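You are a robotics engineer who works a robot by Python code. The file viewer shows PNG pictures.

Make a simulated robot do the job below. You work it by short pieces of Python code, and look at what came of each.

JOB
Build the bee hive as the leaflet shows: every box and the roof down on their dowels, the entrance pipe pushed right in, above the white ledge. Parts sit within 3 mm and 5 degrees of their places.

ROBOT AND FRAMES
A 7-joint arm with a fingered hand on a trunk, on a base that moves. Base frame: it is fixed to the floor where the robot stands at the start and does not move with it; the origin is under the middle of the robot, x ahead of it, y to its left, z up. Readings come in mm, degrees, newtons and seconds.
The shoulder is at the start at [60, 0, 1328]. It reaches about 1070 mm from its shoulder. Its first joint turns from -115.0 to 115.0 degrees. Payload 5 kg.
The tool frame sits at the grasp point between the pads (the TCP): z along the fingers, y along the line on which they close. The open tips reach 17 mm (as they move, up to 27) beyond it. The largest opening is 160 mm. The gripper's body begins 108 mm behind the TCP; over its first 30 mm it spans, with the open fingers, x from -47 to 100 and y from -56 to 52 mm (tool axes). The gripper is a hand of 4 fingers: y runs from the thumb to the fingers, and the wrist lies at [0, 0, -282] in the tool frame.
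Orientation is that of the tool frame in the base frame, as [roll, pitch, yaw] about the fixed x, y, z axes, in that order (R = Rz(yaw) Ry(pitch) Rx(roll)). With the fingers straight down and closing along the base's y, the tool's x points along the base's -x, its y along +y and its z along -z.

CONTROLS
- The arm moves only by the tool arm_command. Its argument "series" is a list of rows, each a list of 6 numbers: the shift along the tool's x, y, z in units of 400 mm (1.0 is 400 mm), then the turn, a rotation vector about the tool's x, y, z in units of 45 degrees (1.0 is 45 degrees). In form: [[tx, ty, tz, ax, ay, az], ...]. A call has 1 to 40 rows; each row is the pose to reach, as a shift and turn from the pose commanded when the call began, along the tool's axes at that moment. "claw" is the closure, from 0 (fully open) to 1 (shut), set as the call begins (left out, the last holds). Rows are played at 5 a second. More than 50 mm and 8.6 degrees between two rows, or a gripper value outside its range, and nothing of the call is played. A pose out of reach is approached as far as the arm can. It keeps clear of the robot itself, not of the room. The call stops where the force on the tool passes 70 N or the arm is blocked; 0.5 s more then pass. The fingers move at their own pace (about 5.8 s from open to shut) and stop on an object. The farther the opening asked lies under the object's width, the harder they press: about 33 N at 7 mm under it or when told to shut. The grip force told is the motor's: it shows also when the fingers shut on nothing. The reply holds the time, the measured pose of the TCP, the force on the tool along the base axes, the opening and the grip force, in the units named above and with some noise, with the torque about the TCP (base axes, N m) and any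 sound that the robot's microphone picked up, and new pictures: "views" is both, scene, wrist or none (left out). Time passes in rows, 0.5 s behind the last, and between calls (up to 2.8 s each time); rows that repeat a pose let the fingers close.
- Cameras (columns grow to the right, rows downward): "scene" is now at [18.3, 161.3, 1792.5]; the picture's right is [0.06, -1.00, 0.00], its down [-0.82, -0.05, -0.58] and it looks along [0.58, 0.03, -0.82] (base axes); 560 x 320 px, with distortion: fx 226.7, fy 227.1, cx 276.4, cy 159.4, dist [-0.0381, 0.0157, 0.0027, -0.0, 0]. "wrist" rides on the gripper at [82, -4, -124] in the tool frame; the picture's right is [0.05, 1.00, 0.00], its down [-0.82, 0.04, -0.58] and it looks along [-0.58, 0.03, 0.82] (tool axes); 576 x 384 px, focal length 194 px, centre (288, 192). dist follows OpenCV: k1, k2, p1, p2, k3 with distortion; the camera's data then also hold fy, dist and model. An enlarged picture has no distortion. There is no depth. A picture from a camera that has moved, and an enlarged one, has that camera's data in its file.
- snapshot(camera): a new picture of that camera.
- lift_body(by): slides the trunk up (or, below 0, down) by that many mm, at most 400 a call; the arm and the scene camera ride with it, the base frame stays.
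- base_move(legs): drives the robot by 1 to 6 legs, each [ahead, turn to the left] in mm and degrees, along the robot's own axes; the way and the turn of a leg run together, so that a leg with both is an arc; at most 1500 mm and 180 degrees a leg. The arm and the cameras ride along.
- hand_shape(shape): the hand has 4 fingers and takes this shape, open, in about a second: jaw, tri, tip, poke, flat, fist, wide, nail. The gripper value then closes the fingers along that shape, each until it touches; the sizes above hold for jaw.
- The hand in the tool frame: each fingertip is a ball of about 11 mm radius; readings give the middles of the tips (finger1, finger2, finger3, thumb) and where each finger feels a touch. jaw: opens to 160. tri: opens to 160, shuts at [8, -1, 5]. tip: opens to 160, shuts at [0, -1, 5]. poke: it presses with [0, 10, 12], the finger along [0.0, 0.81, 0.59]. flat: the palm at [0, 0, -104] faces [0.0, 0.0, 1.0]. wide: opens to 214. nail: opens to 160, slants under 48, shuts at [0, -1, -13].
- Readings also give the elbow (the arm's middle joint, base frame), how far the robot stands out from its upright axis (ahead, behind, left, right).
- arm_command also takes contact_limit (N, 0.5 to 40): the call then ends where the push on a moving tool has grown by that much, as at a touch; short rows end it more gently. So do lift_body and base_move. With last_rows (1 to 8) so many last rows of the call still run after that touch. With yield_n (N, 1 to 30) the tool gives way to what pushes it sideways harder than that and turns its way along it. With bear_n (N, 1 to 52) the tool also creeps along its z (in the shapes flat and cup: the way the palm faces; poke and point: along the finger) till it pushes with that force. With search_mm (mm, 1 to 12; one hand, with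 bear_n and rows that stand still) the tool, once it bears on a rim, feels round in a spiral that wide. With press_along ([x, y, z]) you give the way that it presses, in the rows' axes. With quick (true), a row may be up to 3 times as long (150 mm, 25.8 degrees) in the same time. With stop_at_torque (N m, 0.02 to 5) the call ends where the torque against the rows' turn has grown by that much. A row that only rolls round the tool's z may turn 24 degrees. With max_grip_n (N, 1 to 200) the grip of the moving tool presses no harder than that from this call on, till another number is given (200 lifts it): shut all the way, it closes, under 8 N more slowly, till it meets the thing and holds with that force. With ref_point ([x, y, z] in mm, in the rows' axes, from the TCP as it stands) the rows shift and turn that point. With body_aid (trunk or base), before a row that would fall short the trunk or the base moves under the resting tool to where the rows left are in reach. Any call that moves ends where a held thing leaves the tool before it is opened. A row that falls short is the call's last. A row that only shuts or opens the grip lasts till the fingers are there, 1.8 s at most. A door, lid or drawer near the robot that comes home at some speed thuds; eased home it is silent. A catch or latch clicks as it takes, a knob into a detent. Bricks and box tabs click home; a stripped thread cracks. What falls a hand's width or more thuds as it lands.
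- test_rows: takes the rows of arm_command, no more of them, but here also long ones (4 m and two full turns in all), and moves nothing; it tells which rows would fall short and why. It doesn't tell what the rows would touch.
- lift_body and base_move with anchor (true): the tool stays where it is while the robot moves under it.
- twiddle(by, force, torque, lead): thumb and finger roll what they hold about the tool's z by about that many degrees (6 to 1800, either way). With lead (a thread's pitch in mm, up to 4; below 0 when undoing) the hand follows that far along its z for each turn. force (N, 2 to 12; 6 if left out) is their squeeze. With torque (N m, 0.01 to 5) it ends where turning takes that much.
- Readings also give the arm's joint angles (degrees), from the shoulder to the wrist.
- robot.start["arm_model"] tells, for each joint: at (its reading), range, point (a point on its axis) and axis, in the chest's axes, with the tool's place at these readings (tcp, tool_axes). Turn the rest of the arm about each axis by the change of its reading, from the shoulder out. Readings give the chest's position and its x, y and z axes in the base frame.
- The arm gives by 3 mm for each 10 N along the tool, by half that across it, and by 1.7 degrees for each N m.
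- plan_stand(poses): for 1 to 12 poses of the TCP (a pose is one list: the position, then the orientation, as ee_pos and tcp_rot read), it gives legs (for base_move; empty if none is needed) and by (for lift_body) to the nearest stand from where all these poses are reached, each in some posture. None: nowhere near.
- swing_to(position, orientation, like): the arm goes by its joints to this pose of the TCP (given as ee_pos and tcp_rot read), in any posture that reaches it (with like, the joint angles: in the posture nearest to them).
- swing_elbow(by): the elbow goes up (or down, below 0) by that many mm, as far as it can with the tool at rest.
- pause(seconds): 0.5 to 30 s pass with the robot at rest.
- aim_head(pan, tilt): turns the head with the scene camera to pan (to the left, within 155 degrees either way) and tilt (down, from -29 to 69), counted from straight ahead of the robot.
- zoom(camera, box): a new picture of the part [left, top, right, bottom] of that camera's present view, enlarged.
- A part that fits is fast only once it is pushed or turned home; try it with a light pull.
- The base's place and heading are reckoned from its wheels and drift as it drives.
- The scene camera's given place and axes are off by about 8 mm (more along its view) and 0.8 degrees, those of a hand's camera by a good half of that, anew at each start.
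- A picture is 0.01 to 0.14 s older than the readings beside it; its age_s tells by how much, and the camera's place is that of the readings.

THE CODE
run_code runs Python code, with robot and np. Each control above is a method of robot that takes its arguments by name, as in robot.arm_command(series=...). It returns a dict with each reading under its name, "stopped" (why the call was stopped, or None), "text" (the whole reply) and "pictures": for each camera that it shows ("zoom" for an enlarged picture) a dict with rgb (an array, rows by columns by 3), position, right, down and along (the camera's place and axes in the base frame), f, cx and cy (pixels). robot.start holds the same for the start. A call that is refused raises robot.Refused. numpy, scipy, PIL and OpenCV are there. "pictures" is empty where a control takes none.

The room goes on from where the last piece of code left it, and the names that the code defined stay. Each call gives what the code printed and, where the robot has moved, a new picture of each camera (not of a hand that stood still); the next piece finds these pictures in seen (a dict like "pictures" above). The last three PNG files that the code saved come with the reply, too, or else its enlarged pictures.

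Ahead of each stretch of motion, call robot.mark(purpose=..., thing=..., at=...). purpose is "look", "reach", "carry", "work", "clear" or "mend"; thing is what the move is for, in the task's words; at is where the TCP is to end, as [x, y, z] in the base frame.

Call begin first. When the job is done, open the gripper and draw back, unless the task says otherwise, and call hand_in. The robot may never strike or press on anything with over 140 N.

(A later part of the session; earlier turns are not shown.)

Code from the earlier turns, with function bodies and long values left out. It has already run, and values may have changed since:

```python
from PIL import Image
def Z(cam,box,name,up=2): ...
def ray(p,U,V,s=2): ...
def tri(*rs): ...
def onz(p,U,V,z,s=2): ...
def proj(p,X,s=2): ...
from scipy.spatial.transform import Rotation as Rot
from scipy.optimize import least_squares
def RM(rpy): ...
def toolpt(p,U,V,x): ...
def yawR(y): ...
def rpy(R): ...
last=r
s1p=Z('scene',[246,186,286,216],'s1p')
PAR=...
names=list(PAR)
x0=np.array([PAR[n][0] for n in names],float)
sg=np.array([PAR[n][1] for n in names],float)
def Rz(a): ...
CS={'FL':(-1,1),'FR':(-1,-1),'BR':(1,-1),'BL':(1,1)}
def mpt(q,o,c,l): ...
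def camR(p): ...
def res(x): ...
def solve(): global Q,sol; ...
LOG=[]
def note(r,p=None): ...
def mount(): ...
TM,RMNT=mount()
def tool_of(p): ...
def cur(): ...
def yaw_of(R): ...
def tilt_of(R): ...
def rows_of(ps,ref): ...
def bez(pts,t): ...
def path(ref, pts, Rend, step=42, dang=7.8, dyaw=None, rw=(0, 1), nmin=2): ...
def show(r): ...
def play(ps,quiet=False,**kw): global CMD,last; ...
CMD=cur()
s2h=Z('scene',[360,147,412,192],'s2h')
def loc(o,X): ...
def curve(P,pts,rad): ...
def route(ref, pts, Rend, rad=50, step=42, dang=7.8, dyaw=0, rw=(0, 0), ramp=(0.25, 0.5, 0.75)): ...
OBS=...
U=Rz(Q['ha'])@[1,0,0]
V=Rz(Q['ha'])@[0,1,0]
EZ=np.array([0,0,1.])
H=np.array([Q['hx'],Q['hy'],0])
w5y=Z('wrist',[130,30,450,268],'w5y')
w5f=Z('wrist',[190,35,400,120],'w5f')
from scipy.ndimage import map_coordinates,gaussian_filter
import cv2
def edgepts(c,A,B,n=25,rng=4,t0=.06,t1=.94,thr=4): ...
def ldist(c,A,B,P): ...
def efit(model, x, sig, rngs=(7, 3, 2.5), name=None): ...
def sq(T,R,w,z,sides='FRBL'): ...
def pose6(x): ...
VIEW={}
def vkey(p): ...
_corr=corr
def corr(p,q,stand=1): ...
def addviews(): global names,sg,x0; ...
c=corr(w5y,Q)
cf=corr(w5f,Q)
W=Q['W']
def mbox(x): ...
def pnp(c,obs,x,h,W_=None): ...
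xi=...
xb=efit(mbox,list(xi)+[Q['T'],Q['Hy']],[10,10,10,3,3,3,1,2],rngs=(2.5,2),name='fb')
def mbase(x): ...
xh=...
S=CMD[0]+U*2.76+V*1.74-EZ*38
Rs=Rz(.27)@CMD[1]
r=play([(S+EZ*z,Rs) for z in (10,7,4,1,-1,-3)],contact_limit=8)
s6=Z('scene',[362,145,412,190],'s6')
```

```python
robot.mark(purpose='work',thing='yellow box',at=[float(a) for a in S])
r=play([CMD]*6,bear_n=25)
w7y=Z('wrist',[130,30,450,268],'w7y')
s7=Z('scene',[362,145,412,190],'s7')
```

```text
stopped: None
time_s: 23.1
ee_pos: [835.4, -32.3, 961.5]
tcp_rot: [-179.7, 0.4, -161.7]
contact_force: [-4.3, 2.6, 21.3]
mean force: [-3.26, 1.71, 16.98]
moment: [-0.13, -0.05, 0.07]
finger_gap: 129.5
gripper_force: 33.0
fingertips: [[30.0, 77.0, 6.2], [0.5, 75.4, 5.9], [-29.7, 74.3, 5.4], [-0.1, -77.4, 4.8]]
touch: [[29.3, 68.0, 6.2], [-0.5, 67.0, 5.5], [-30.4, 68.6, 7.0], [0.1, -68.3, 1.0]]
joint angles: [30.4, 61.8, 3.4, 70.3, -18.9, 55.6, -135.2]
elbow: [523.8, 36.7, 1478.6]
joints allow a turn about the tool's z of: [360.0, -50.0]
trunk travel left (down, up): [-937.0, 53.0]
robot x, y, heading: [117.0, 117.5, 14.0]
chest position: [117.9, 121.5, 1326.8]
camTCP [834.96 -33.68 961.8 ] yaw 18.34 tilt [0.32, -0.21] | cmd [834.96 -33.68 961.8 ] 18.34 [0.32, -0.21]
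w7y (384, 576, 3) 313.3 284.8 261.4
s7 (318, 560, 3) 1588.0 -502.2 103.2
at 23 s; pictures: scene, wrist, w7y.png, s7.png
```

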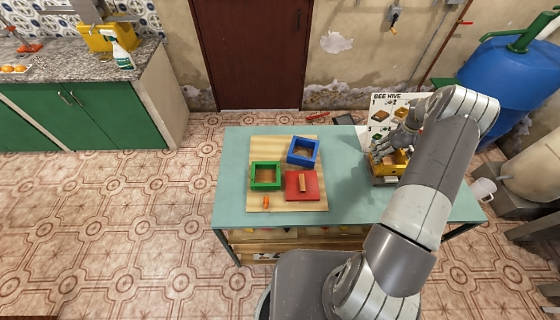

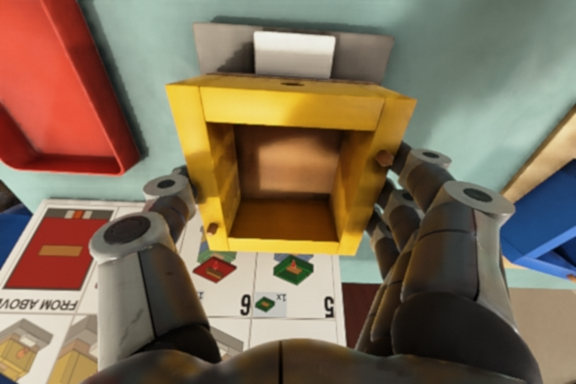

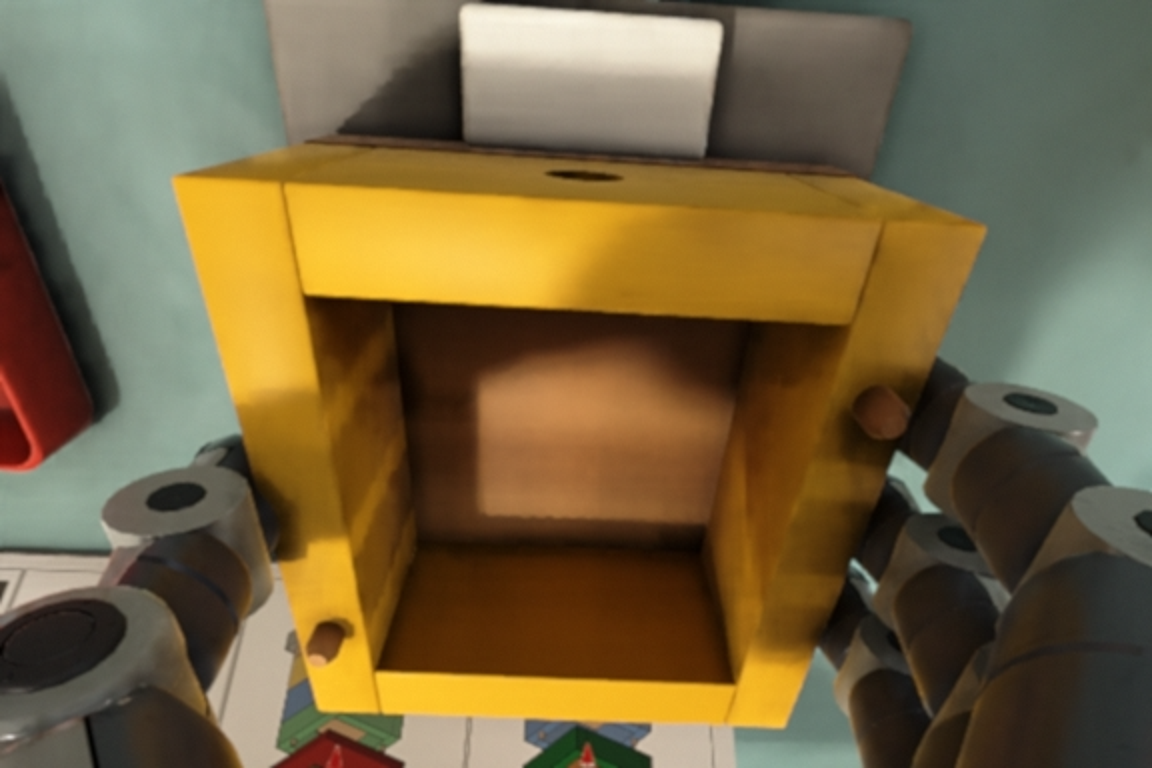

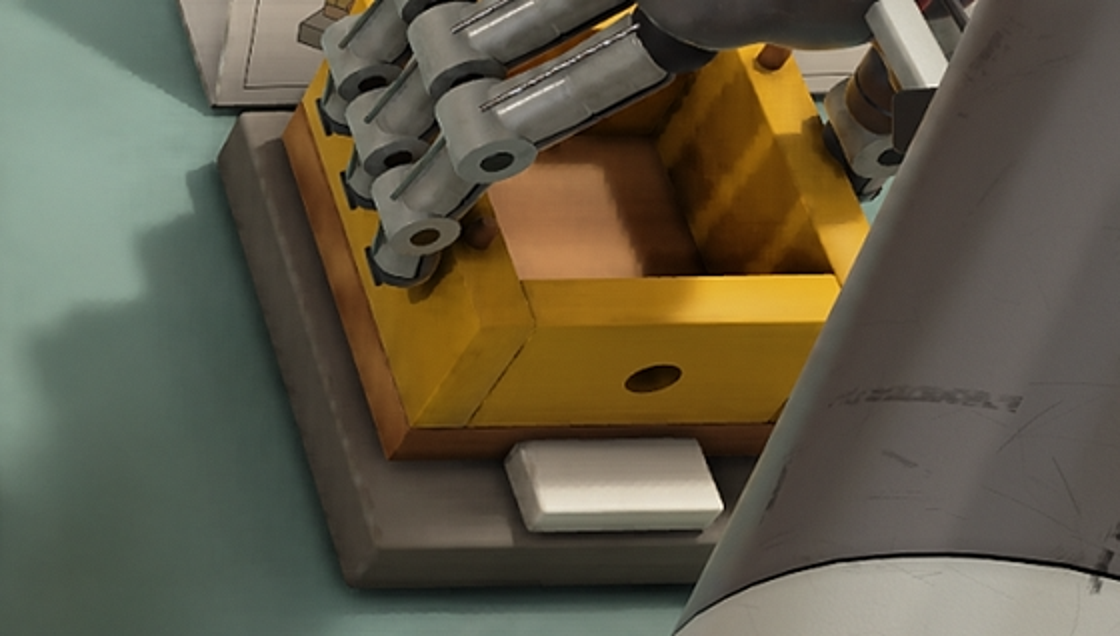

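```python
def hgt(p,side,z,a=-55,b=55,w=None,rng=2.5):
    c=corr(p,Q);T=np.array([Q['hx'],Q['hy'],0]);R=Rz(Q['ha']);w=w or W/2
    def seg(z): return (T+R@[-w,a,z],T+R@[-w,b,z]) if side=='F' else (T+R@[a,w,z],T+R@[b,w,z])
    P=edgepts(c,*seg(z),rng=rng,thr=2.5)
    if len(P)<3: return None
    return round(float(least_squares(lambda x:ldist(c,*seg(x[0]),P),[z],loss='cauchy',f_scale=.4).x[0]),2)
zh_=Q['zh']
for p in (s2h,s6,s7):
    print('F',hgt(p,'F',zh_-18.7,38,64),hgt(p,'F',zh_,-35,60),hgt(p,'F',zh_+58.5,-35,60),'L',hgt(p,'L',zh_-18.7),hgt(p,'L',zh_))
```

```text
F 890.95 910.79 None L 890.83 910.63
F 890.11 911.42 970.32 L 890.38 911.3
F 890.23 911.7 970.43 L 890.48 911.67
at 23 s; pictures: none, as the robot has not moved
```

```python
w7f=Z('wrist',[180,15,410,100],'w7f')
c=corr(w7y,Q);cf=corr(w7f,Q)
xi=pnp(c,[('FR','t',172,177),('FL','t',987,228),('BL','t',785,728),('BR','t',318,711),('FR','i',305,295),('FL','i',851,326),('BL','i',736,684),('BR','i',374,670)],[832,-35,948,18,0,0],Q['Hy'])
xb=efit(lambda x:mbox(x)[:8]+mbox(x)[11:],list(xi)+[17.62,58.4],[10,10,10,3,3,3,.1,.1],rngs=(2.5,2));print('box',xb)
xh2=efit(lambda x:mbase(x)[1:],xh,[5,5,2,5,.01,.01,.01,.01],rngs=(5,3,2.5),name='fh');print(xh2)
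print('box rel',Rz(-xh2[2])@(xb[:3]-np.r_[xh2[:2],xh2[3]]),xb[3]-xh2[2])
s7z=Z('scene',[366,166,396,186],'s7z')
```

```text
w7f (384, 576, 3) 486.2 270.5 480.8
pnp [836.56 -34.15 912.31  18.16  -0.03   0.12] 1.0
edges [(24, 0.07), (21, -0.28), (25, 0.17), (23, -0.04), (25, -0.09), (22, 0.2), (25, -0.03), (11, 0.06), (25, 0.07)]
box [836.24 -34.39 912.82  18.19   0.04   0.24  17.67  58.42]
edges [(25, -0.11), (25, -0.07), (25, 0.09), (25, -0.18), (24, -0.05), (25, 0.07), (25, 0.04), (25, 0.07)]
[835.44 -34.04  18.2  911.16  98.96  78.24  95.23  29.78]
box rel [ 0.65 -0.59  1.66] -0.008332644834197822
s7z (318, 560, 3) 3480.9 -1339.0 -94.9
at 23 s; pictures: w7f.png, fh0.png, s7z.png
```

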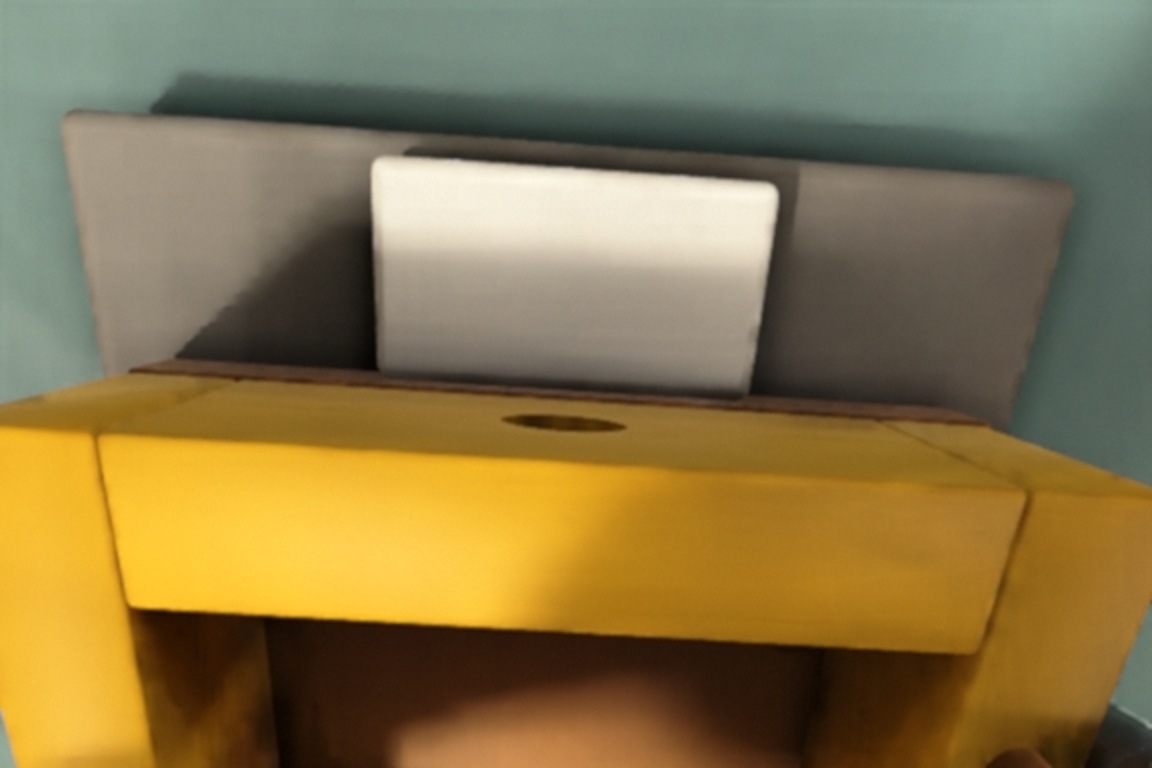

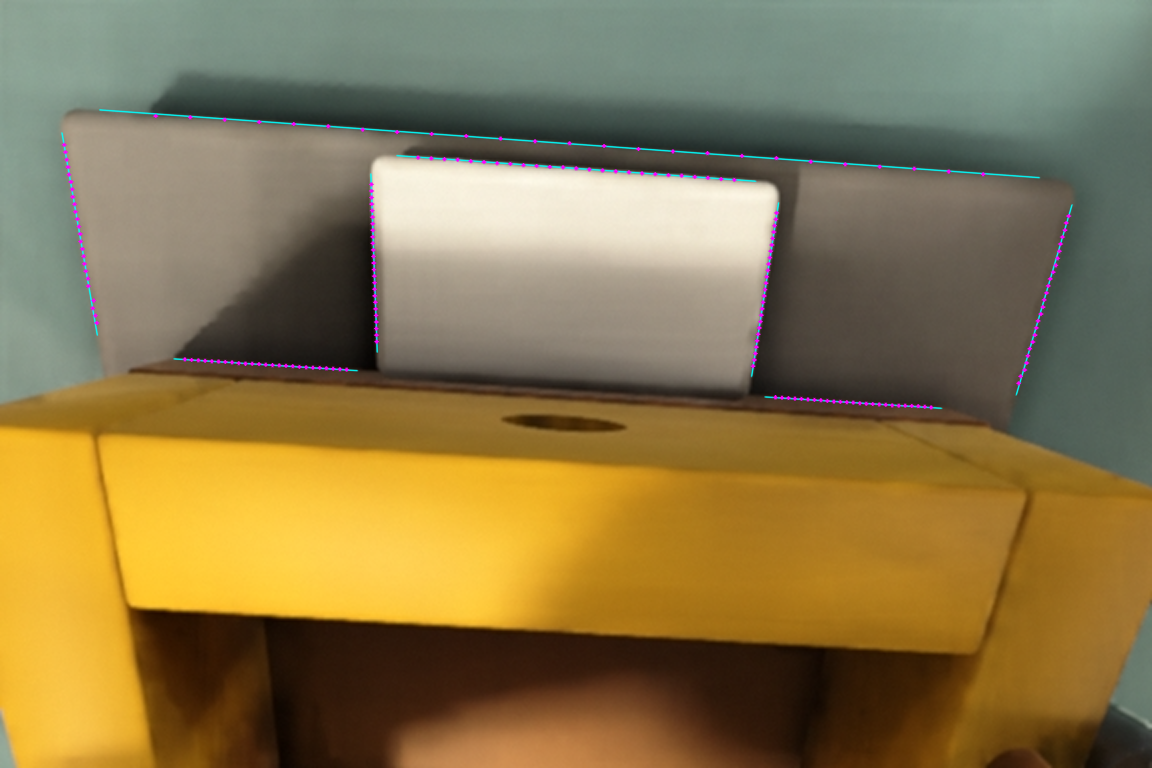

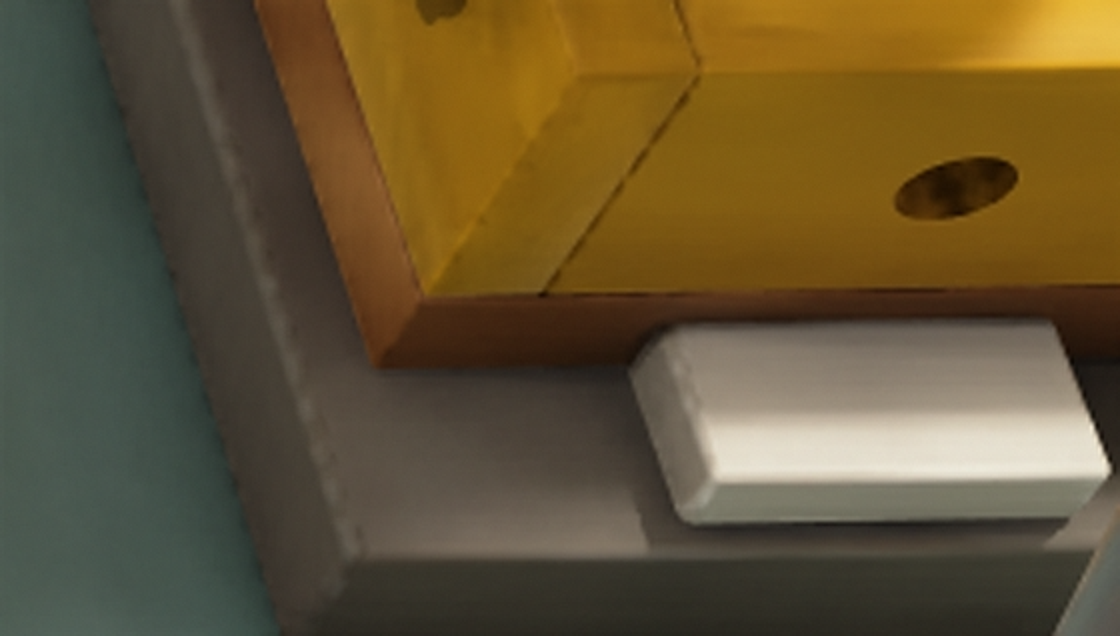

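```python
a=Z('wrist',[165,45,261,109],'ca',up=1);b=Z('wrist',[335,50,431,114],'cb',up=1)
def crop(p,X,r=(45,30),k=6):
    u,v=proj(corr(p,Q),X,1);u,v=int(u),int(v);print(u-r[0],v-r[1]);return cv2.resize(p['rgb'][v-r[1]:v+r[1],u-r[0]:u+r[0]],None,fx=k,fy=k,interpolation=cv2.INTER_CUBIC)
Hc=np.array([835.4,-34,911.])
def gam(im,g=.6): return (255*(im/255.)**g).astype(np.uint8)
Image.fromarray(gam(np.vstack([np.hstack([crop(a,Hc-U*67.3-V*67.3),crop(b,Hc-U*67.3+V*67.3)]),np.hstack([crop(s7z,Hc-U*67.3+V*67.3),crop(s7z,Hc-U*67.3+V*10)])]))).save('cor.png')
```

```text
ca (384, 576, 3) 1165.0 738.0 882.0
cb (384, 576, 3) 1165.0 -282.0 852.0
200 137
211 177
171 120
363 118
at 23 s; pictures: ca.png, cb.png, cor.png
```

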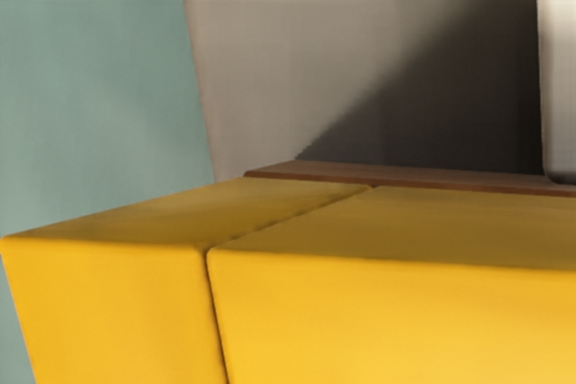

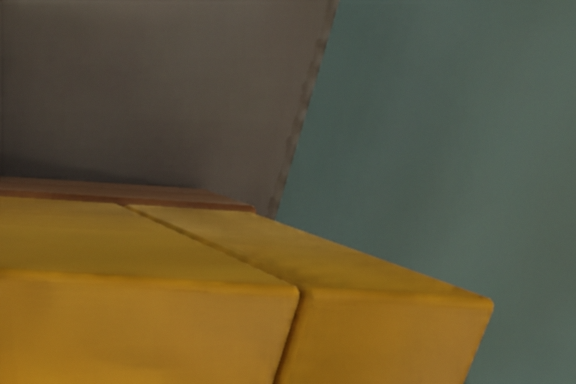

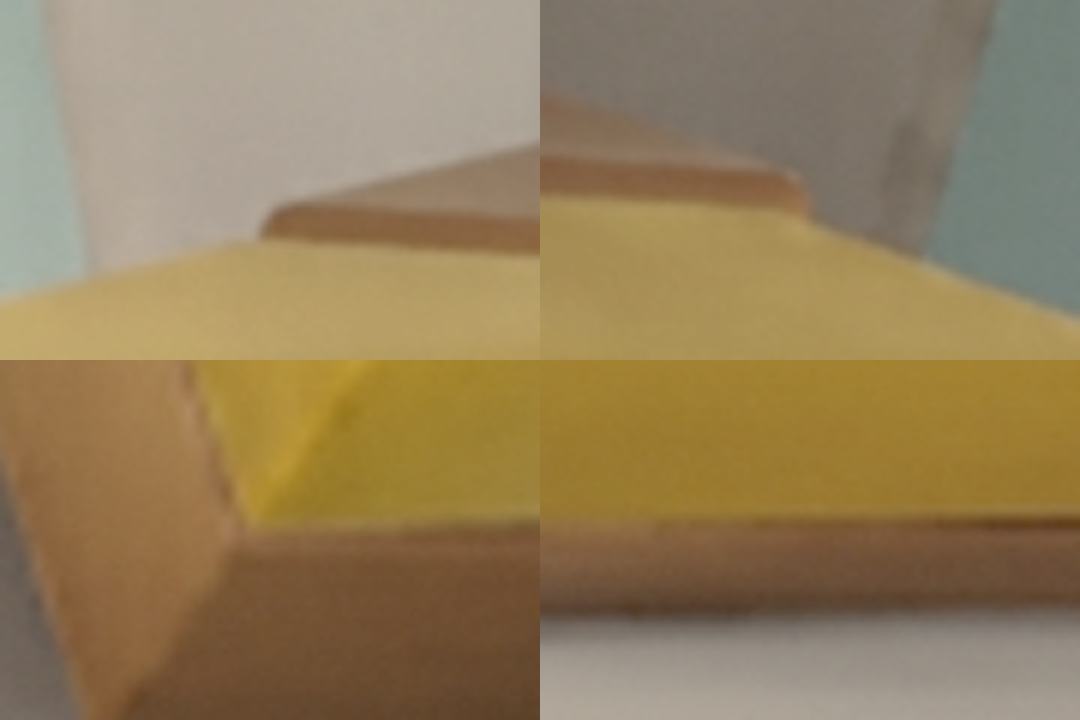

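```python
def play(ps,quiet=False,**kw):
    global CMD,last
    r=robot.arm_command(series=rows_of(ps,CMD),**kw);note(r);last=r
    CMD=(ps[-1][0].copy(),ps[-1][1].copy())
    if not quiet: show(r)
    return r
CMD=(np.array([S[0],S[1],953.8]),Rs)
robot.mark(purpose='clear',thing='yellow box',at=[float(S[0]),float(S[1]),1020.])
r=play([(np.array([S[0],S[1],z]),Rs) for z in (960.5,961,962,970,990,1010,1020)],claw=0)
w8y=Z('wrist',[150,30,430,240],'w8y')
r=robot.hand_shape(shape='tip');note(r);show(r)
```

```text
stopped: None
time_s: 25.5
ee_pos: [834.5, -33.4, 1014.8]
tcp_rot: [179.8, -0.1, -161.8]
contact_force: [0.1, -0.2, 1.0]
moment: [0.02, 0.01, 0.01]
finger_gap: 159.8
gripper_force: 0.0
fingertips: [[29.8, 91.2, 5.8], [-0.8, 89.6, 6.0], [-30.4, 91.0, 5.6], [-0.1, -93.0, 4.4]]
joint angles: [30.7, 56.7, 3.7, 71.3, -20.3, 61.2, -137.0]
elbow: [508.8, 39.0, 1506.1]
joints allow a turn about the tool's z of: [360.0, -50.0]
trunk travel left (down, up): [-937.0, 53.0]
robot x, y, heading: [117.0, 117.5, 14.0]
chest position: [120.9, 121.1, 1327.5]
camTCP [ 835.33  -35.2  1016.56] yaw 18.24 tilt [-0.27, 0.08] | cmd [ 834.3   -31.52 1020.  ] 18.28 [0.0, -0.0]
w8y (384, 576, 3) 355.0 284.3 296.2
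stopped: None
time_s: 26.4
ee_pos: [834.5, -33.5, 1014.9]
tcp_rot: [179.7, -0.1, -161.7]
contact_force: [-0.4, 0.1, 0.1]
moment: [0.01, 0.01, -0.01]
finger_gap: 159.9
gripper_force: 0.1
fingertips: [[29.7, 123.3, -12.5], [-0.8, 89.6, 6.0], [-29.6, 123.4, -13.7], [-0.1, -93.0, 4.4]]
joint angles: [30.7, 56.6, 3.7, 71.4, -20.3, 61.2, -137.0]
elbow: [508.8, 39.0, 1506.1]
trunk travel left (down, up): [-937.0, 53.0]
robot x, y, heading: [117.0, 117.5, 14.0]
chest position: [120.8, 121.1, 1327.5]
camTCP [ 835.4   -35.3  1016.59] yaw 18.25 tilt [-0.24, 0.07] | cmd [ 834.3   -31.52 1020.  ] 18.28 [0.0, -0.0]
at 26 s; pictures: scene, wrist, w8y.png
```

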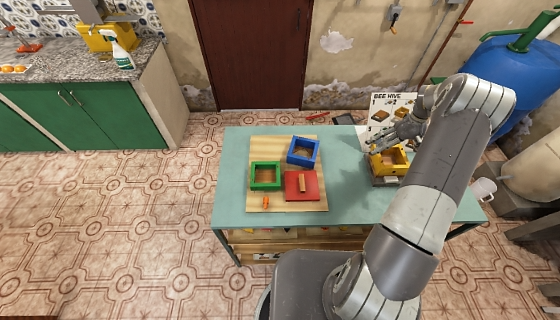

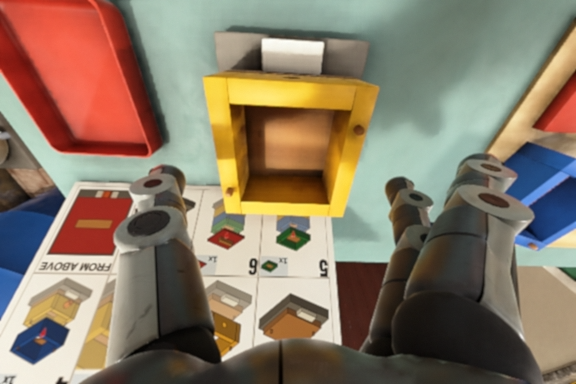

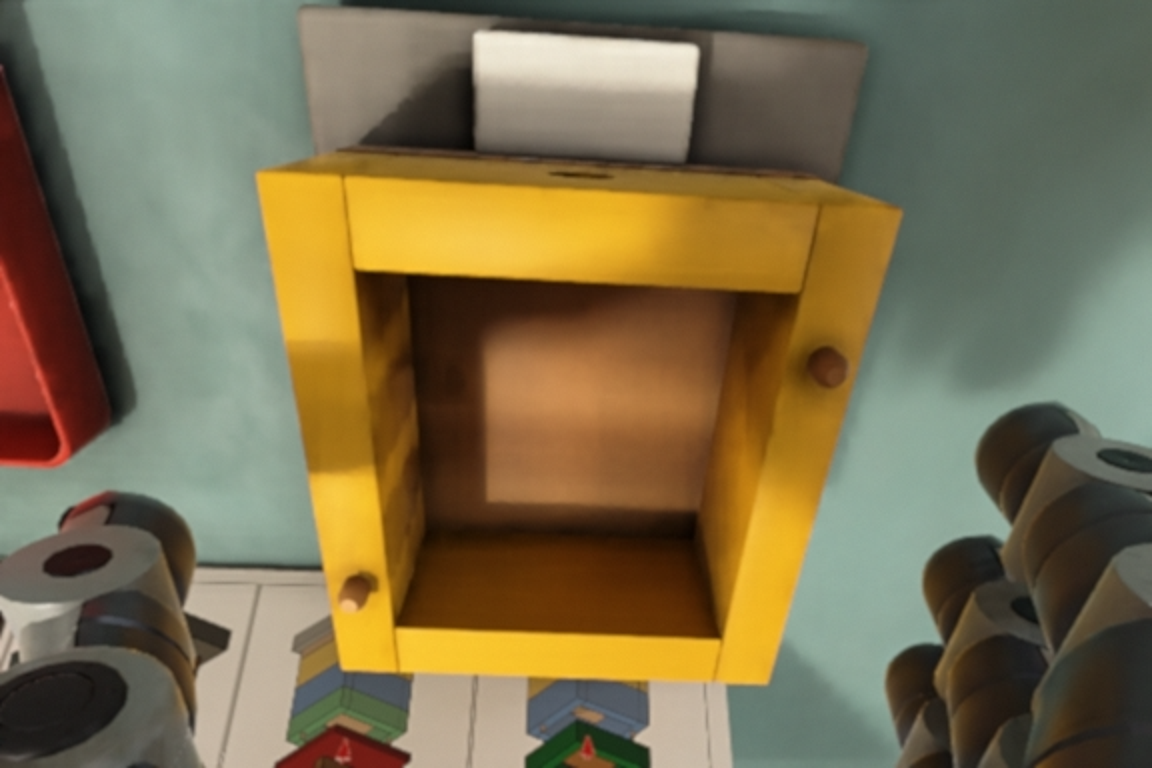

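```python
CMD=(np.array([834.7,-33.3,1015.2]),Rs)
PU=Rz(Q['pa'])@[1,0,0];GP=np.array([Q['px'],Q['py'],0])+PU*17.5
ps=route(CMD,[CMD[0]+[-40,50,20],GP+EZ*1010,GP+EZ*930],yawR(Q['pa']-180),rad=[40,70],dyaw=Q['pa']-180-18.28,rw=(0,35),dang=8.2)
print(len(ps),robot.test_rows(series=rows_of(ps,CMD))['text'])
robot.mark(purpose='reach',thing='entrance pipe',at=[float(GP[0]),float(GP[1]),888.])
r=play(ps,claw=1-46/160)
w9=Z('wrist',[215,105,345,200],'w9')
s9=Z('scene',[235,160,325,220],'s9')
```

```text
27 would fall short: row 25, 26, 27 (row 25: joint 7 at its end (1 is at the shoulder); short by 2.0 mm and 25.0 degrees; another posture of the arm reaches the last pose; with body_aid the robot looks for a place from which the rows are in reach)
fingertips at the last pose, as now bent (base frame): [[561.0, 351.0, 944.0], [523.0, 375.0, 925.0], [503.0, 335.0, 945.0], [475.0, 552.0, 927.0]]
stopped: None
time_s: 32.3
ee_pos: [498.7, 462.0, 930.4]
tcp_rot: [-179.9, -0.1, 15.2]
contact_force: [0.1, -0.1, -0.2]
moment: [0.0, -0.01, 0.0]
finger_gap: 45.9
gripper_force: 0.0
fingertips: [[29.9, 124.1, -15.8], [-0.4, 32.6, 5.7], [-30.4, 121.5, -11.4], [-0.3, -35.8, 4.0]]
joint angles: [-58.7, 50.6, -31.1, 117.6, 49.3, 32.7, 64.0]
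elbow: [293.9, 436.1, 1546.8]
joints allow a turn about the tool's z of: [130.0, -330.0]
trunk travel left (down, up): [-937.0, 53.0]
robot x, y, heading: [117.0, 117.5, 14.0]
chest position: [119.3, 122.2, 1328.8]
camTCP [500.1  461.69 929.36] yaw -164.84 tilt [0.16, 0.22] | cmd [500.54 460.95 930.  ] -164.84 [-0.0, 0.0]
w9 (384, 576, 3) 784.8 320.3 351.7
s9 (318, 560, 3) 1201.9 260.8 -3.2
at 32 s; pictures: scene, wrist, w9.png, s9.png
```

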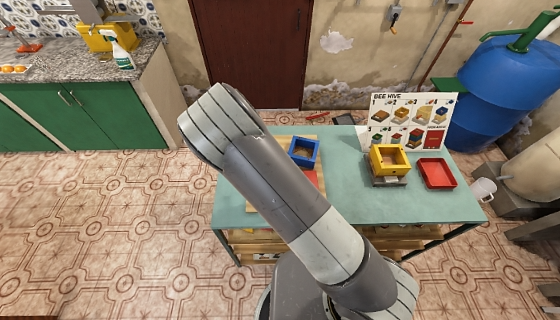

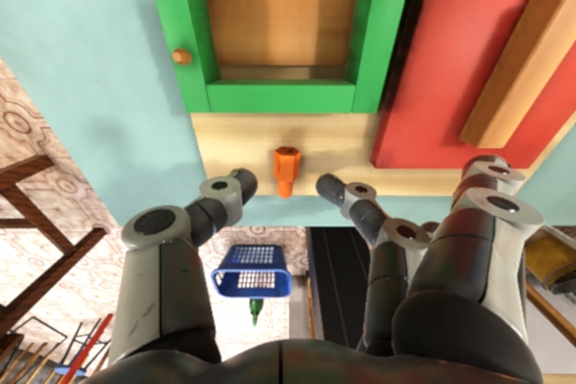

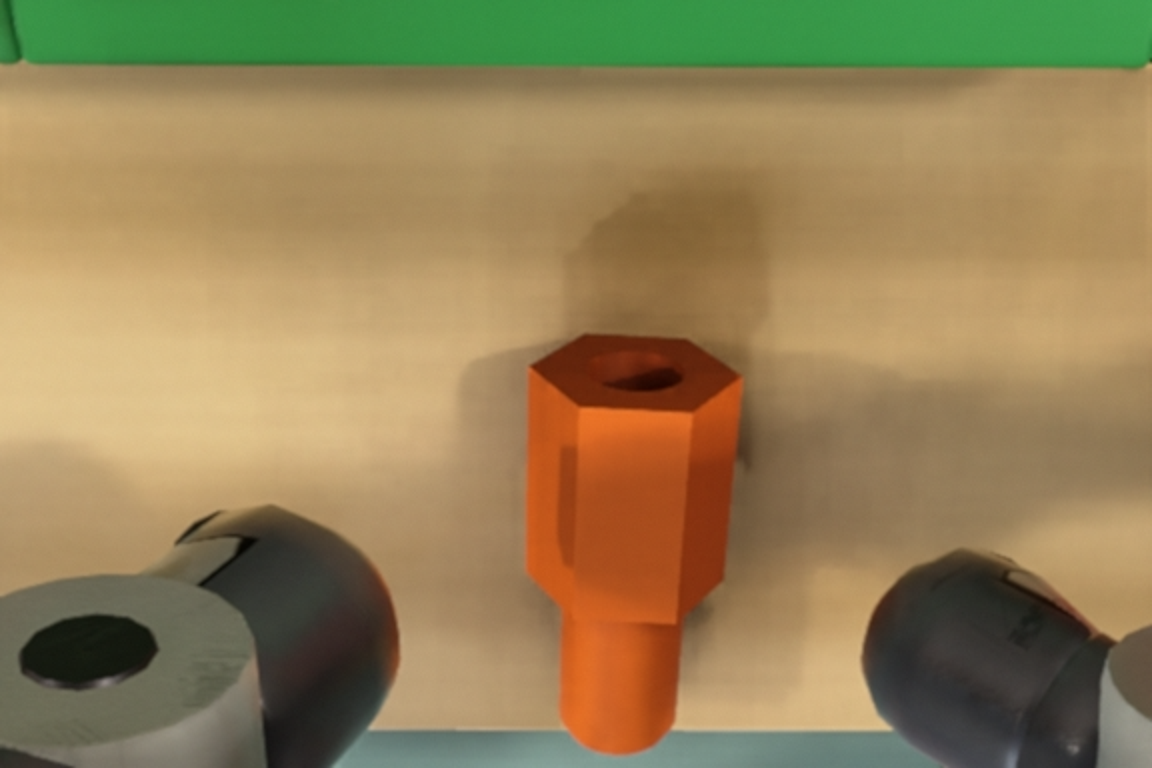

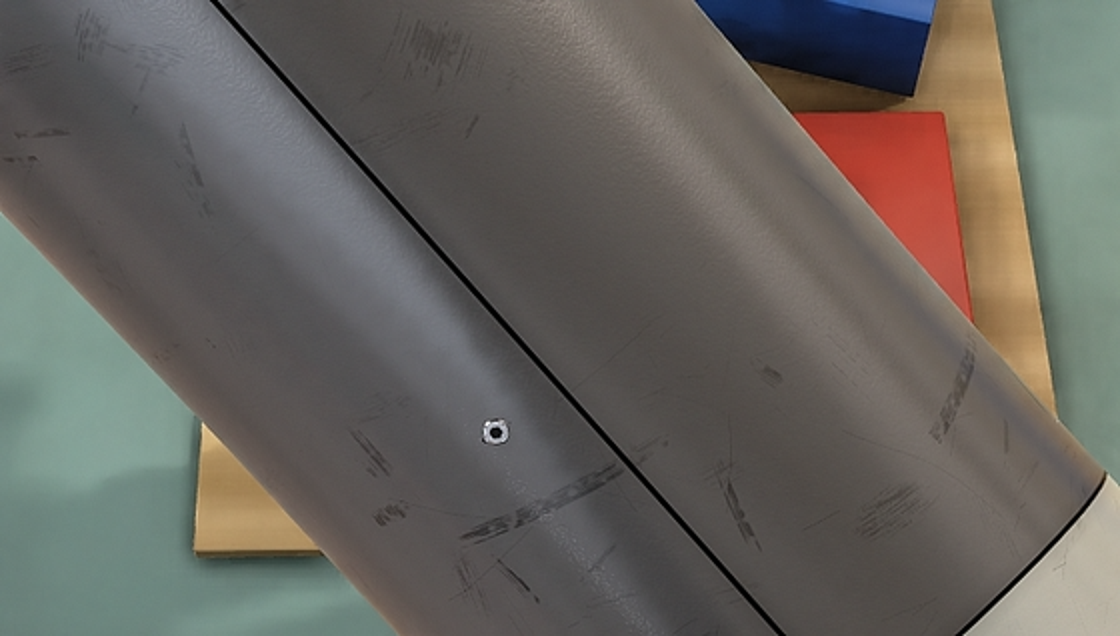

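```python
w9g=Z('wrist',[150,0,420,130],'w9g')
w9r=Z('wrist',[360,30,576,180],'w9r')
s9h=Z('scene',[362,138,416,192],'s9h')
```

```text
w9g (384, 576, 3) 414.2 294.4 409.6
w9r (384, 576, 3) 497.1 -161.3 414.7
s9h (318, 560, 3) 1322.5 -383.8 127.6
at 32 s; pictures: w9g.png, w9r.png, s9h.png
```

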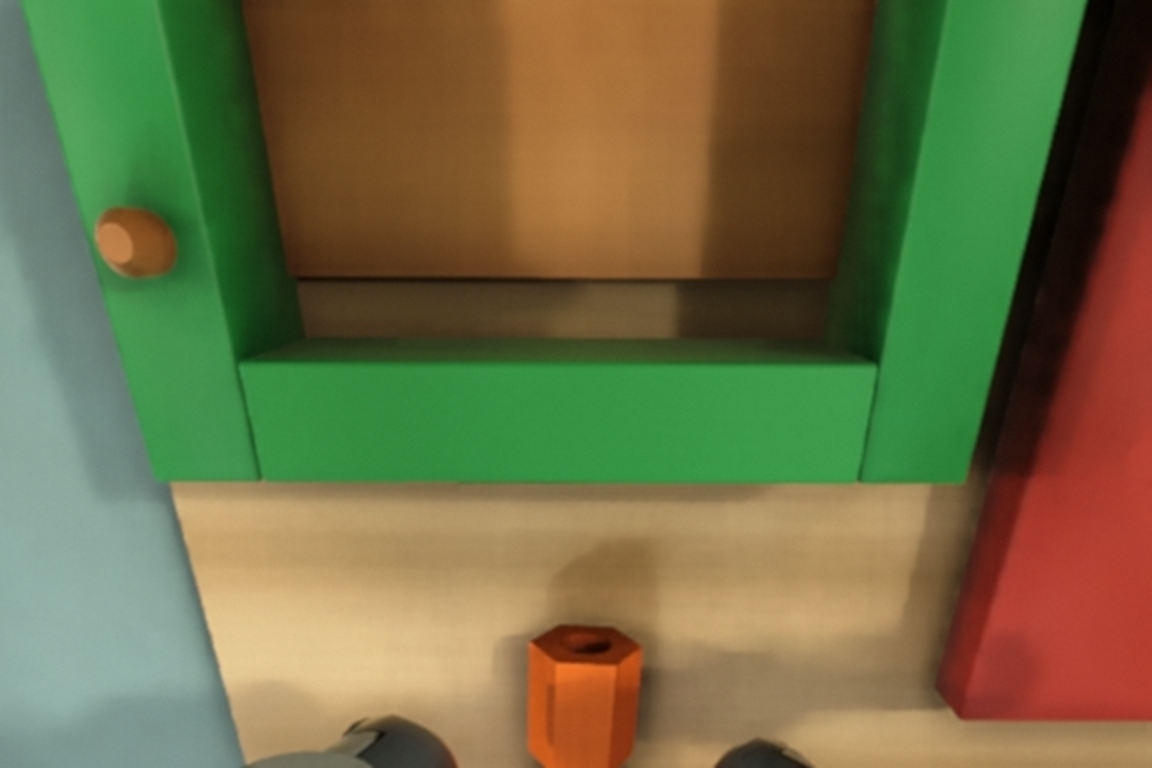

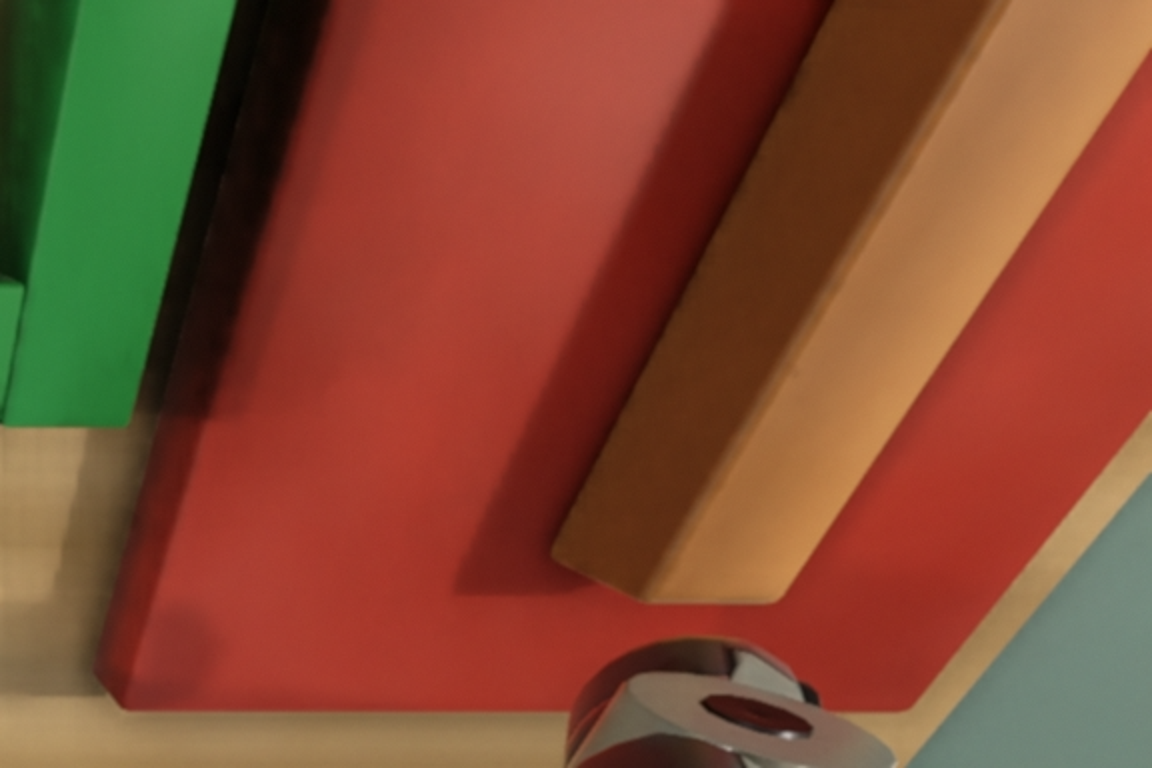

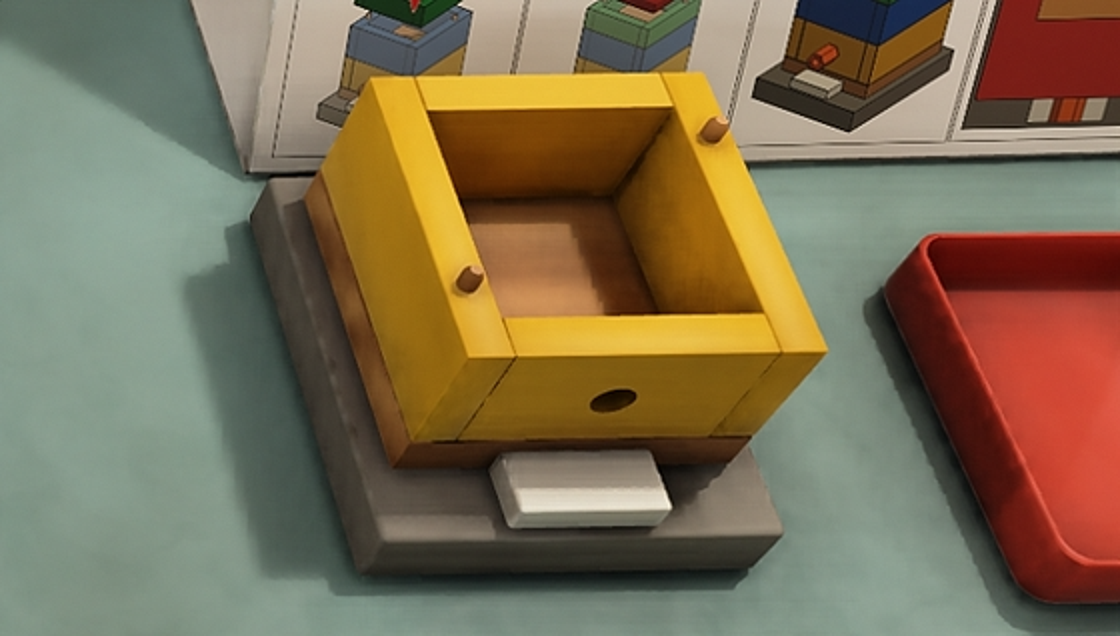

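```python
OBS+=[(w9,1,[('p',0,1,528,367),('p',60,1,578,407),('p',120,1,692,412),('p',180,1,743,376),('p',240,1,686,339),('p',300,1,586,334),('p',0,0,526,571),('p',60,0,574,620),('p',120,0,677,624),('p',180,0,724,580)]),
(w9g,1,[('g','FL','t',157,481),('g','FR','t',967,484),('g','FL','i',238,362),('g','FR','i',879,365)]),
(w9r,1,[('r','FL','t',123,711),('r','FR','t',910,712)])]
addviews()
def solve():
    global Q,sol
    sol=least_squares(res,x0,x_scale=sg,loss='soft_l1',f_scale=2);Q=dict(zip(names,sol.x))
    sd=np.sqrt(np.diag(np.linalg.inv(sol.jac.T@sol.jac)))
    print(' '.join(f'{n}={v:.2f}'+(f'±{s:.2f}' if n[0]!='v' else '') for n,v,s in zip(names,sol.x,sd)))
    print([round(float(np.abs(proj(corr(p,Q,st),[mpt(Q,*o[:3]) for o in ob])-np.array([o[3:] for o in ob])-.5).max()),1) for p,st,ob in OBS])
solve()
c=corr(w9,Q);Pt,Rt=tool_of(w9)
# fingertip silhouettes -> tool frame
c0=_corr(w9,Q)
for nm,q,z in [('finger inner',(862,655),6),('thumb inner',(400,640),4),('finger near',(968,548),6),('thumb near',(262,505),4)]:
    o,d=ray(c0,*q);o=Rt.T@(o-Pt);d=Rt.T@d;print(nm,o+d*(z-o[2])/d[2],'dist to tip centre',np.linalg.norm(np.cross(np.array([0,33,6] if 'fing' in nm else [0,-35,4])-o,d)))
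za=Q['zb']+Q['Rp']*.866
print('spigot',[loc('p',onz(c,*q,za)) for q in [(561,650),(680,655),(560,710),(677,715)]],loc('p',onz(corr(s1p,Q),547,482,za)))
print([ (l[0]-(l[2]-l[3]@RMNT.T@TM)).round(1).tolist() for l in LOG])
```

```text
s0=-10.11±1.61 s1=1.27±2.15 s2=-0.37±3.91 s3=0.45±0.08 s4=0.26±0.08 s5=0.17±0.07 w0=-0.68±0.41 w1=-1.01±1.72 w2=-2.81±2.45 w3=0.21±0.05 w4=0.25±0.05 w5=0.04±0.07 sf=0.22±0.32 wf=0.39±0.18 ox=4.08±0.81 oy=-1.44±0.82 oa=-0.29±0.03 W=134.58±0.19 T=17.63±0.07 zb=870.75±3.00 zh=911.41±3.06 Hy=58.77±0.24 Hb=58.41±0.25 Hg=38.99±0.16 Hr=16.90±0.21 Hh=18.67±0.35 Wr=150.13±0.25 Wh=134.60±0.28 yx=793.09±0.49 yy=565.30±0.49 ya=18.48±0.09 bx=790.57±0.44 by=366.06±0.47 ba=1.52±0.10 gx=610.67±0.39 gy=501.86±0.39 ga=18.01±0.10 rx=615.39±0.40 ry=330.27±0.39 ra=18.05±0.10 hx=834.33±0.83 hy=-31.00±0.78 ha=18.25±0.11 px=482.13±0.41 py=456.79±0.43 pa=15.42±0.19 Rp=12.53±0.06 Lp=27.96±0.11 v0x=-0.21 v0y=0.10 v0z=-0.27 v1x=0.25 v1y=-0.11 v1z=0.46 v2x=-0.09 v2y=0.20 v2z=0.02 v3x=0.03 v3y=-0.01 v3z=0.00 v4x=-0.61 v4y=-0.56 v4z=-0.23 v5x=0.13 v5y=0.10 v5z=0.25 v6x=0.39 v6y=0.26 v6z=-1.02 v7x=0.05 v7y=-0.02 v7z=0.64
[2.5, 1.4, 1.8, 2.5, 1.5, 1.8, 1.6, 2.7, 2.6, 2.4, 2.8, 4.3, 2.0, 1.5, 1.3, 2.0, 4.2, 1.4, 4.5, 4.2, 2.8, 3.3, 2.1, 4.3, 1.2]
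finger inner [-1.58 23.08  6.  ] dist to tip centre 10.00914272045153
thumb inner [ -0.85 -22.72   4.  ] dist to tip centre 12.267722792135007
finger near [11.12 31.56  6.  ] dist to tip centre 9.732972834469194
thumb near [ 13.36 -34.94   4.  ] dist to tip centre 11.804159645711767
spigot [array([-11.42,   8.09, 881.6 ]), array([-11.45,  -7.63, 881.6 ]), array([-21.11,   8.02, 881.6 ]), array([-21.17,  -7.85, 881.6 ])] [-23.7    0.35 881.6 ]
[[-1.2, -0.3, -0.6], [-0.1, -1.4, 0.6], [0.6, 1.5, 0.6], [0.6, 1.2, 0.5], [0.2, -1.9, -1.6], [1.3, 0.3, 0.4], [-0.6, 1.7, 0.5], [-0.0, 0.2, -0.7], [0.4, 1.4, -0.3], [-0.8, 1.8, -1.8], [-0.9, 1.8, -1.7], [-1.4, 0.3, 1.0]]
at 32 s; pictures: none, as the robot has not moved
```

```python
PU=Rz(Q['pa'])@[1,0,0];Rg=yawR(Q['pa']-180);GP=np.array([Q['px'],Q['py'],0])+PU*17.8+Rg[:,1]*1.5
robot.mark(purpose='reach',thing='entrance pipe',at=[float(GP[0]),float(GP[1]),888.])
r=play([(GP+EZ*z,Rg) for z in (920,905,895)],claw=1-38/160,quiet=True);print(r['contact_force'],r['ee_pos'],r['fingertips'])
r=play([(GP+EZ*z,Rg) for z in (893,891,889.5,888,886.5,885,883.5)],contact_limit=1.5)
w10=Z('wrist',[215,120,360,240],'w10')
```

```text
[-0.5, 0.6, 0.5] [499.9, 462.1, 896.4] [[29.8, 125.1, -15.5], [0.1, 29.4, 5.8], [-30.3, 120.1, -11.0], [0.3, -30.6, 3.9]]
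stopped: stopped in row 7: the force on the tool changed by as much as was asked; the commanded pose now lies on the row's line, as far along as the tool got
time_s: 35.2
ee_pos: [498.4, 461.0, 886.6]
tcp_rot: [-179.9, 0.1, 15.7]
contact_force: [-0.5, 0.1, 1.5]
moment: [-0.02, 0.03, 0.01]
finger_gap: 38.3
gripper_force: 0.1
fingertips: [[29.8, 125.1, -15.5], [0.1, 29.4, 5.8], [-30.2, 124.9, -15.2], [0.3, -30.6, 3.9]]
touch: [-, -, -, [-0.8, -35.1, 19.1]]
joint angles: [-54.8, 55.4, -26.1, 115.4, 54.8, 28.2, 60.8]
elbow: [316.8, 446.0, 1518.9]
joints allow a turn about the tool's z of: [130.0, -340.0]
trunk travel left (down, up): [-937.0, 53.0]
robot x, y, heading: [117.0, 117.5, 14.0]
chest position: [119.4, 122.2, 1328.8]
stopped in row 7: the force on the tool changed by as much as was asked; the commanded pose now lies on the row's line, as far along as the tool got
camTCP [496.64 463.76 887.52] yaw -164.42 tilt [0.05, 0.2] | cmd [499.69 460.08 883.5 ] -164.58 [0.0, 0.0]
w10 (384, 576, 3) 621.3 289.6 230.4
at 35 s; pictures: scene, wrist, w10.png
```

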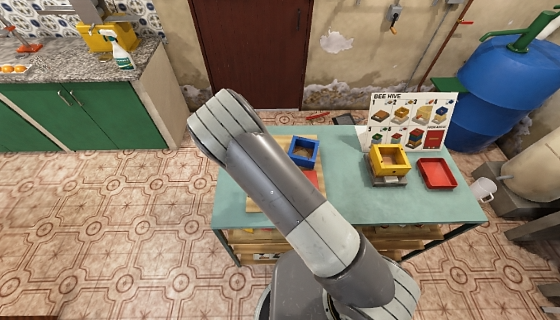

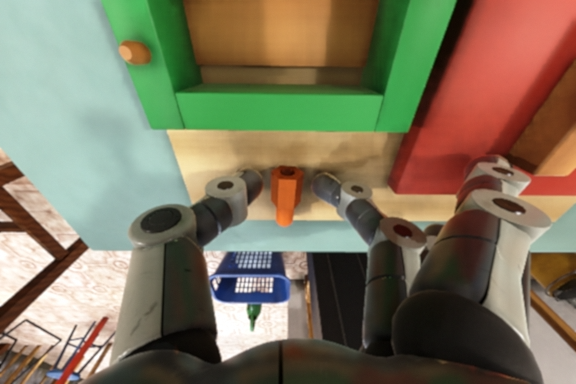

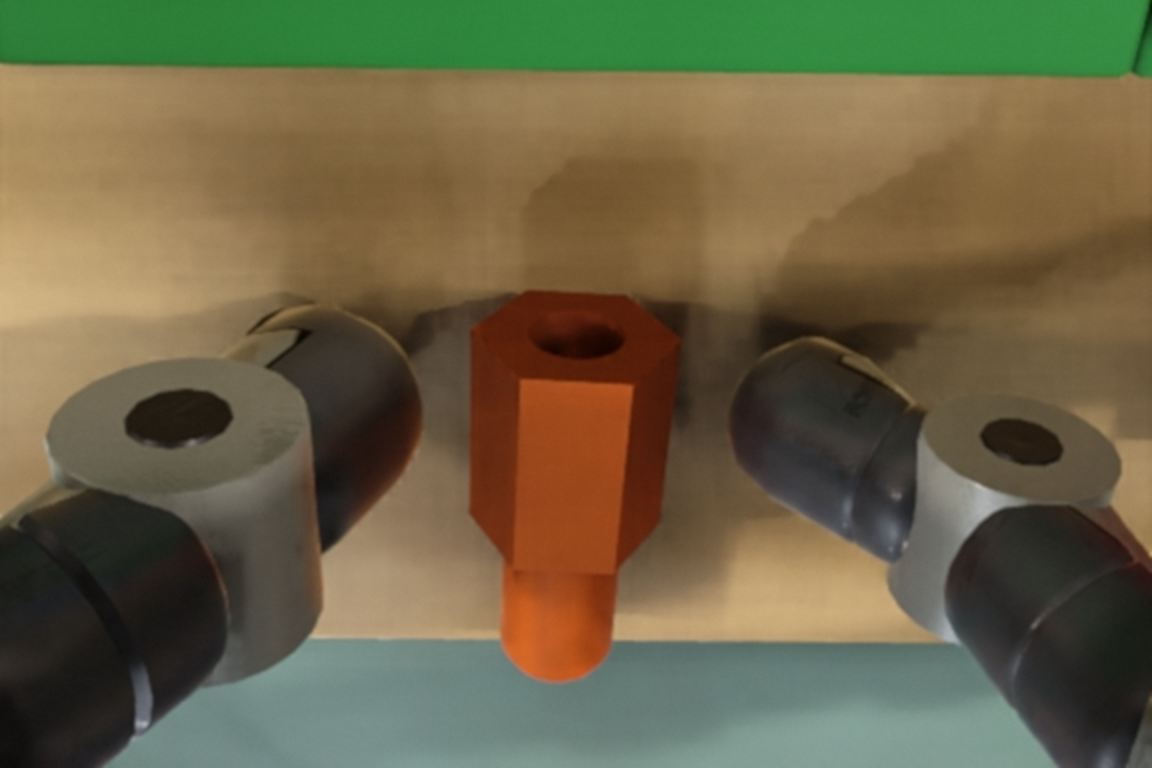

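```python
def toolcam(p):
    c=_corr(p,Q);Pt,Rt=tool_of(p);d=dict(c)
    d['position']=Rt.T@(c['position']-Pt)
    for k in('right','down','along'): d[k]=Rt.T@c[k]
    return d
def ppose(x): return np.array(x[:3]),Rot.from_euler('xyz',x[3:6],degrees=True).as_matrix()
def pv(x,a,l): T,R=ppose(x);return T+R@np.array([l*Q['Lp'],-Q['Rp']*np.cos(np.radians(a)),-Q['Rp']*np.sin(np.radians(a))])
def pipefit(p,obs,x=(-17,-1,8,0,0,0)):
    c=toolcam(p);so=least_squares(lambda x:(proj(c,[pv(x,*o[:2]) for o in obs])-np.array([o[2:] for o in obs])-.5).ravel(),x);print('pipe in tool',so.x,np.abs(so.fun).max().round(1));return so.x
xp=pipefit(w10,[(0,1,470,330),(60,1,519,378),(120,1,632,384),(180,1,682,340),(240,1,625,295),(300,1,525,290),(0,0,469,511),(60,0,514,570),(120,0,617,573),(180,0,663,517)])
CMD=(np.array([GP[0],GP[1],886.]),Rg)
r=play([(CMD[0]+EZ*.4,Rg)],claw=1-14/160)
w11=Z('wrist',[215,120,360,240],'w11')
```

```text
pipe in tool [-17.33   0.05   5.22  -0.1    0.76  -0.36] 3.3
stopped: None
time_s: 36.3
ee_pos: [497.6, 460.8, 887.7]
tcp_rot: [179.9, -0.1, 15.5]
contact_force: [0.4, -1.0, 3.0]
moment: [-0.28, -0.19, -0.01]
finger_gap: 23.7
gripper_force: 18.6
fingertips: [[30.3, 114.4, -6.9], [0.7, 18.6, 4.0], [-30.0, 110.1, -4.0], [-0.3, -21.9, 2.5]]
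touch: [[30.3, 115.1, 3.0], [0.4, 11.9, 6.6], -, [-0.3, -13.4, 7.4]]
joint angles: [-55.3, 55.5, -26.6, 115.4, 54.4, 28.3, 61.4]
elbow: [313.7, 445.6, 1518.1]
joints allow a turn about the tool's z of: [130.0, -340.0]
trunk travel left (down, up): [-937.0, 53.0]
robot x, y, heading: [117.0, 117.5, 14.0]
chest position: [119.3, 122.1, 1328.8]
camTCP [499.22 461.74 887.58] yaw -164.43 tilt [0.32, -0.1] | cmd [499.69 460.08 886.4 ] -164.58 [0.0, 0.0]
w11 (384, 576, 3) 621.3 289.6 230.4
at 36 s; pictures: scene, wrist, w11.png
```

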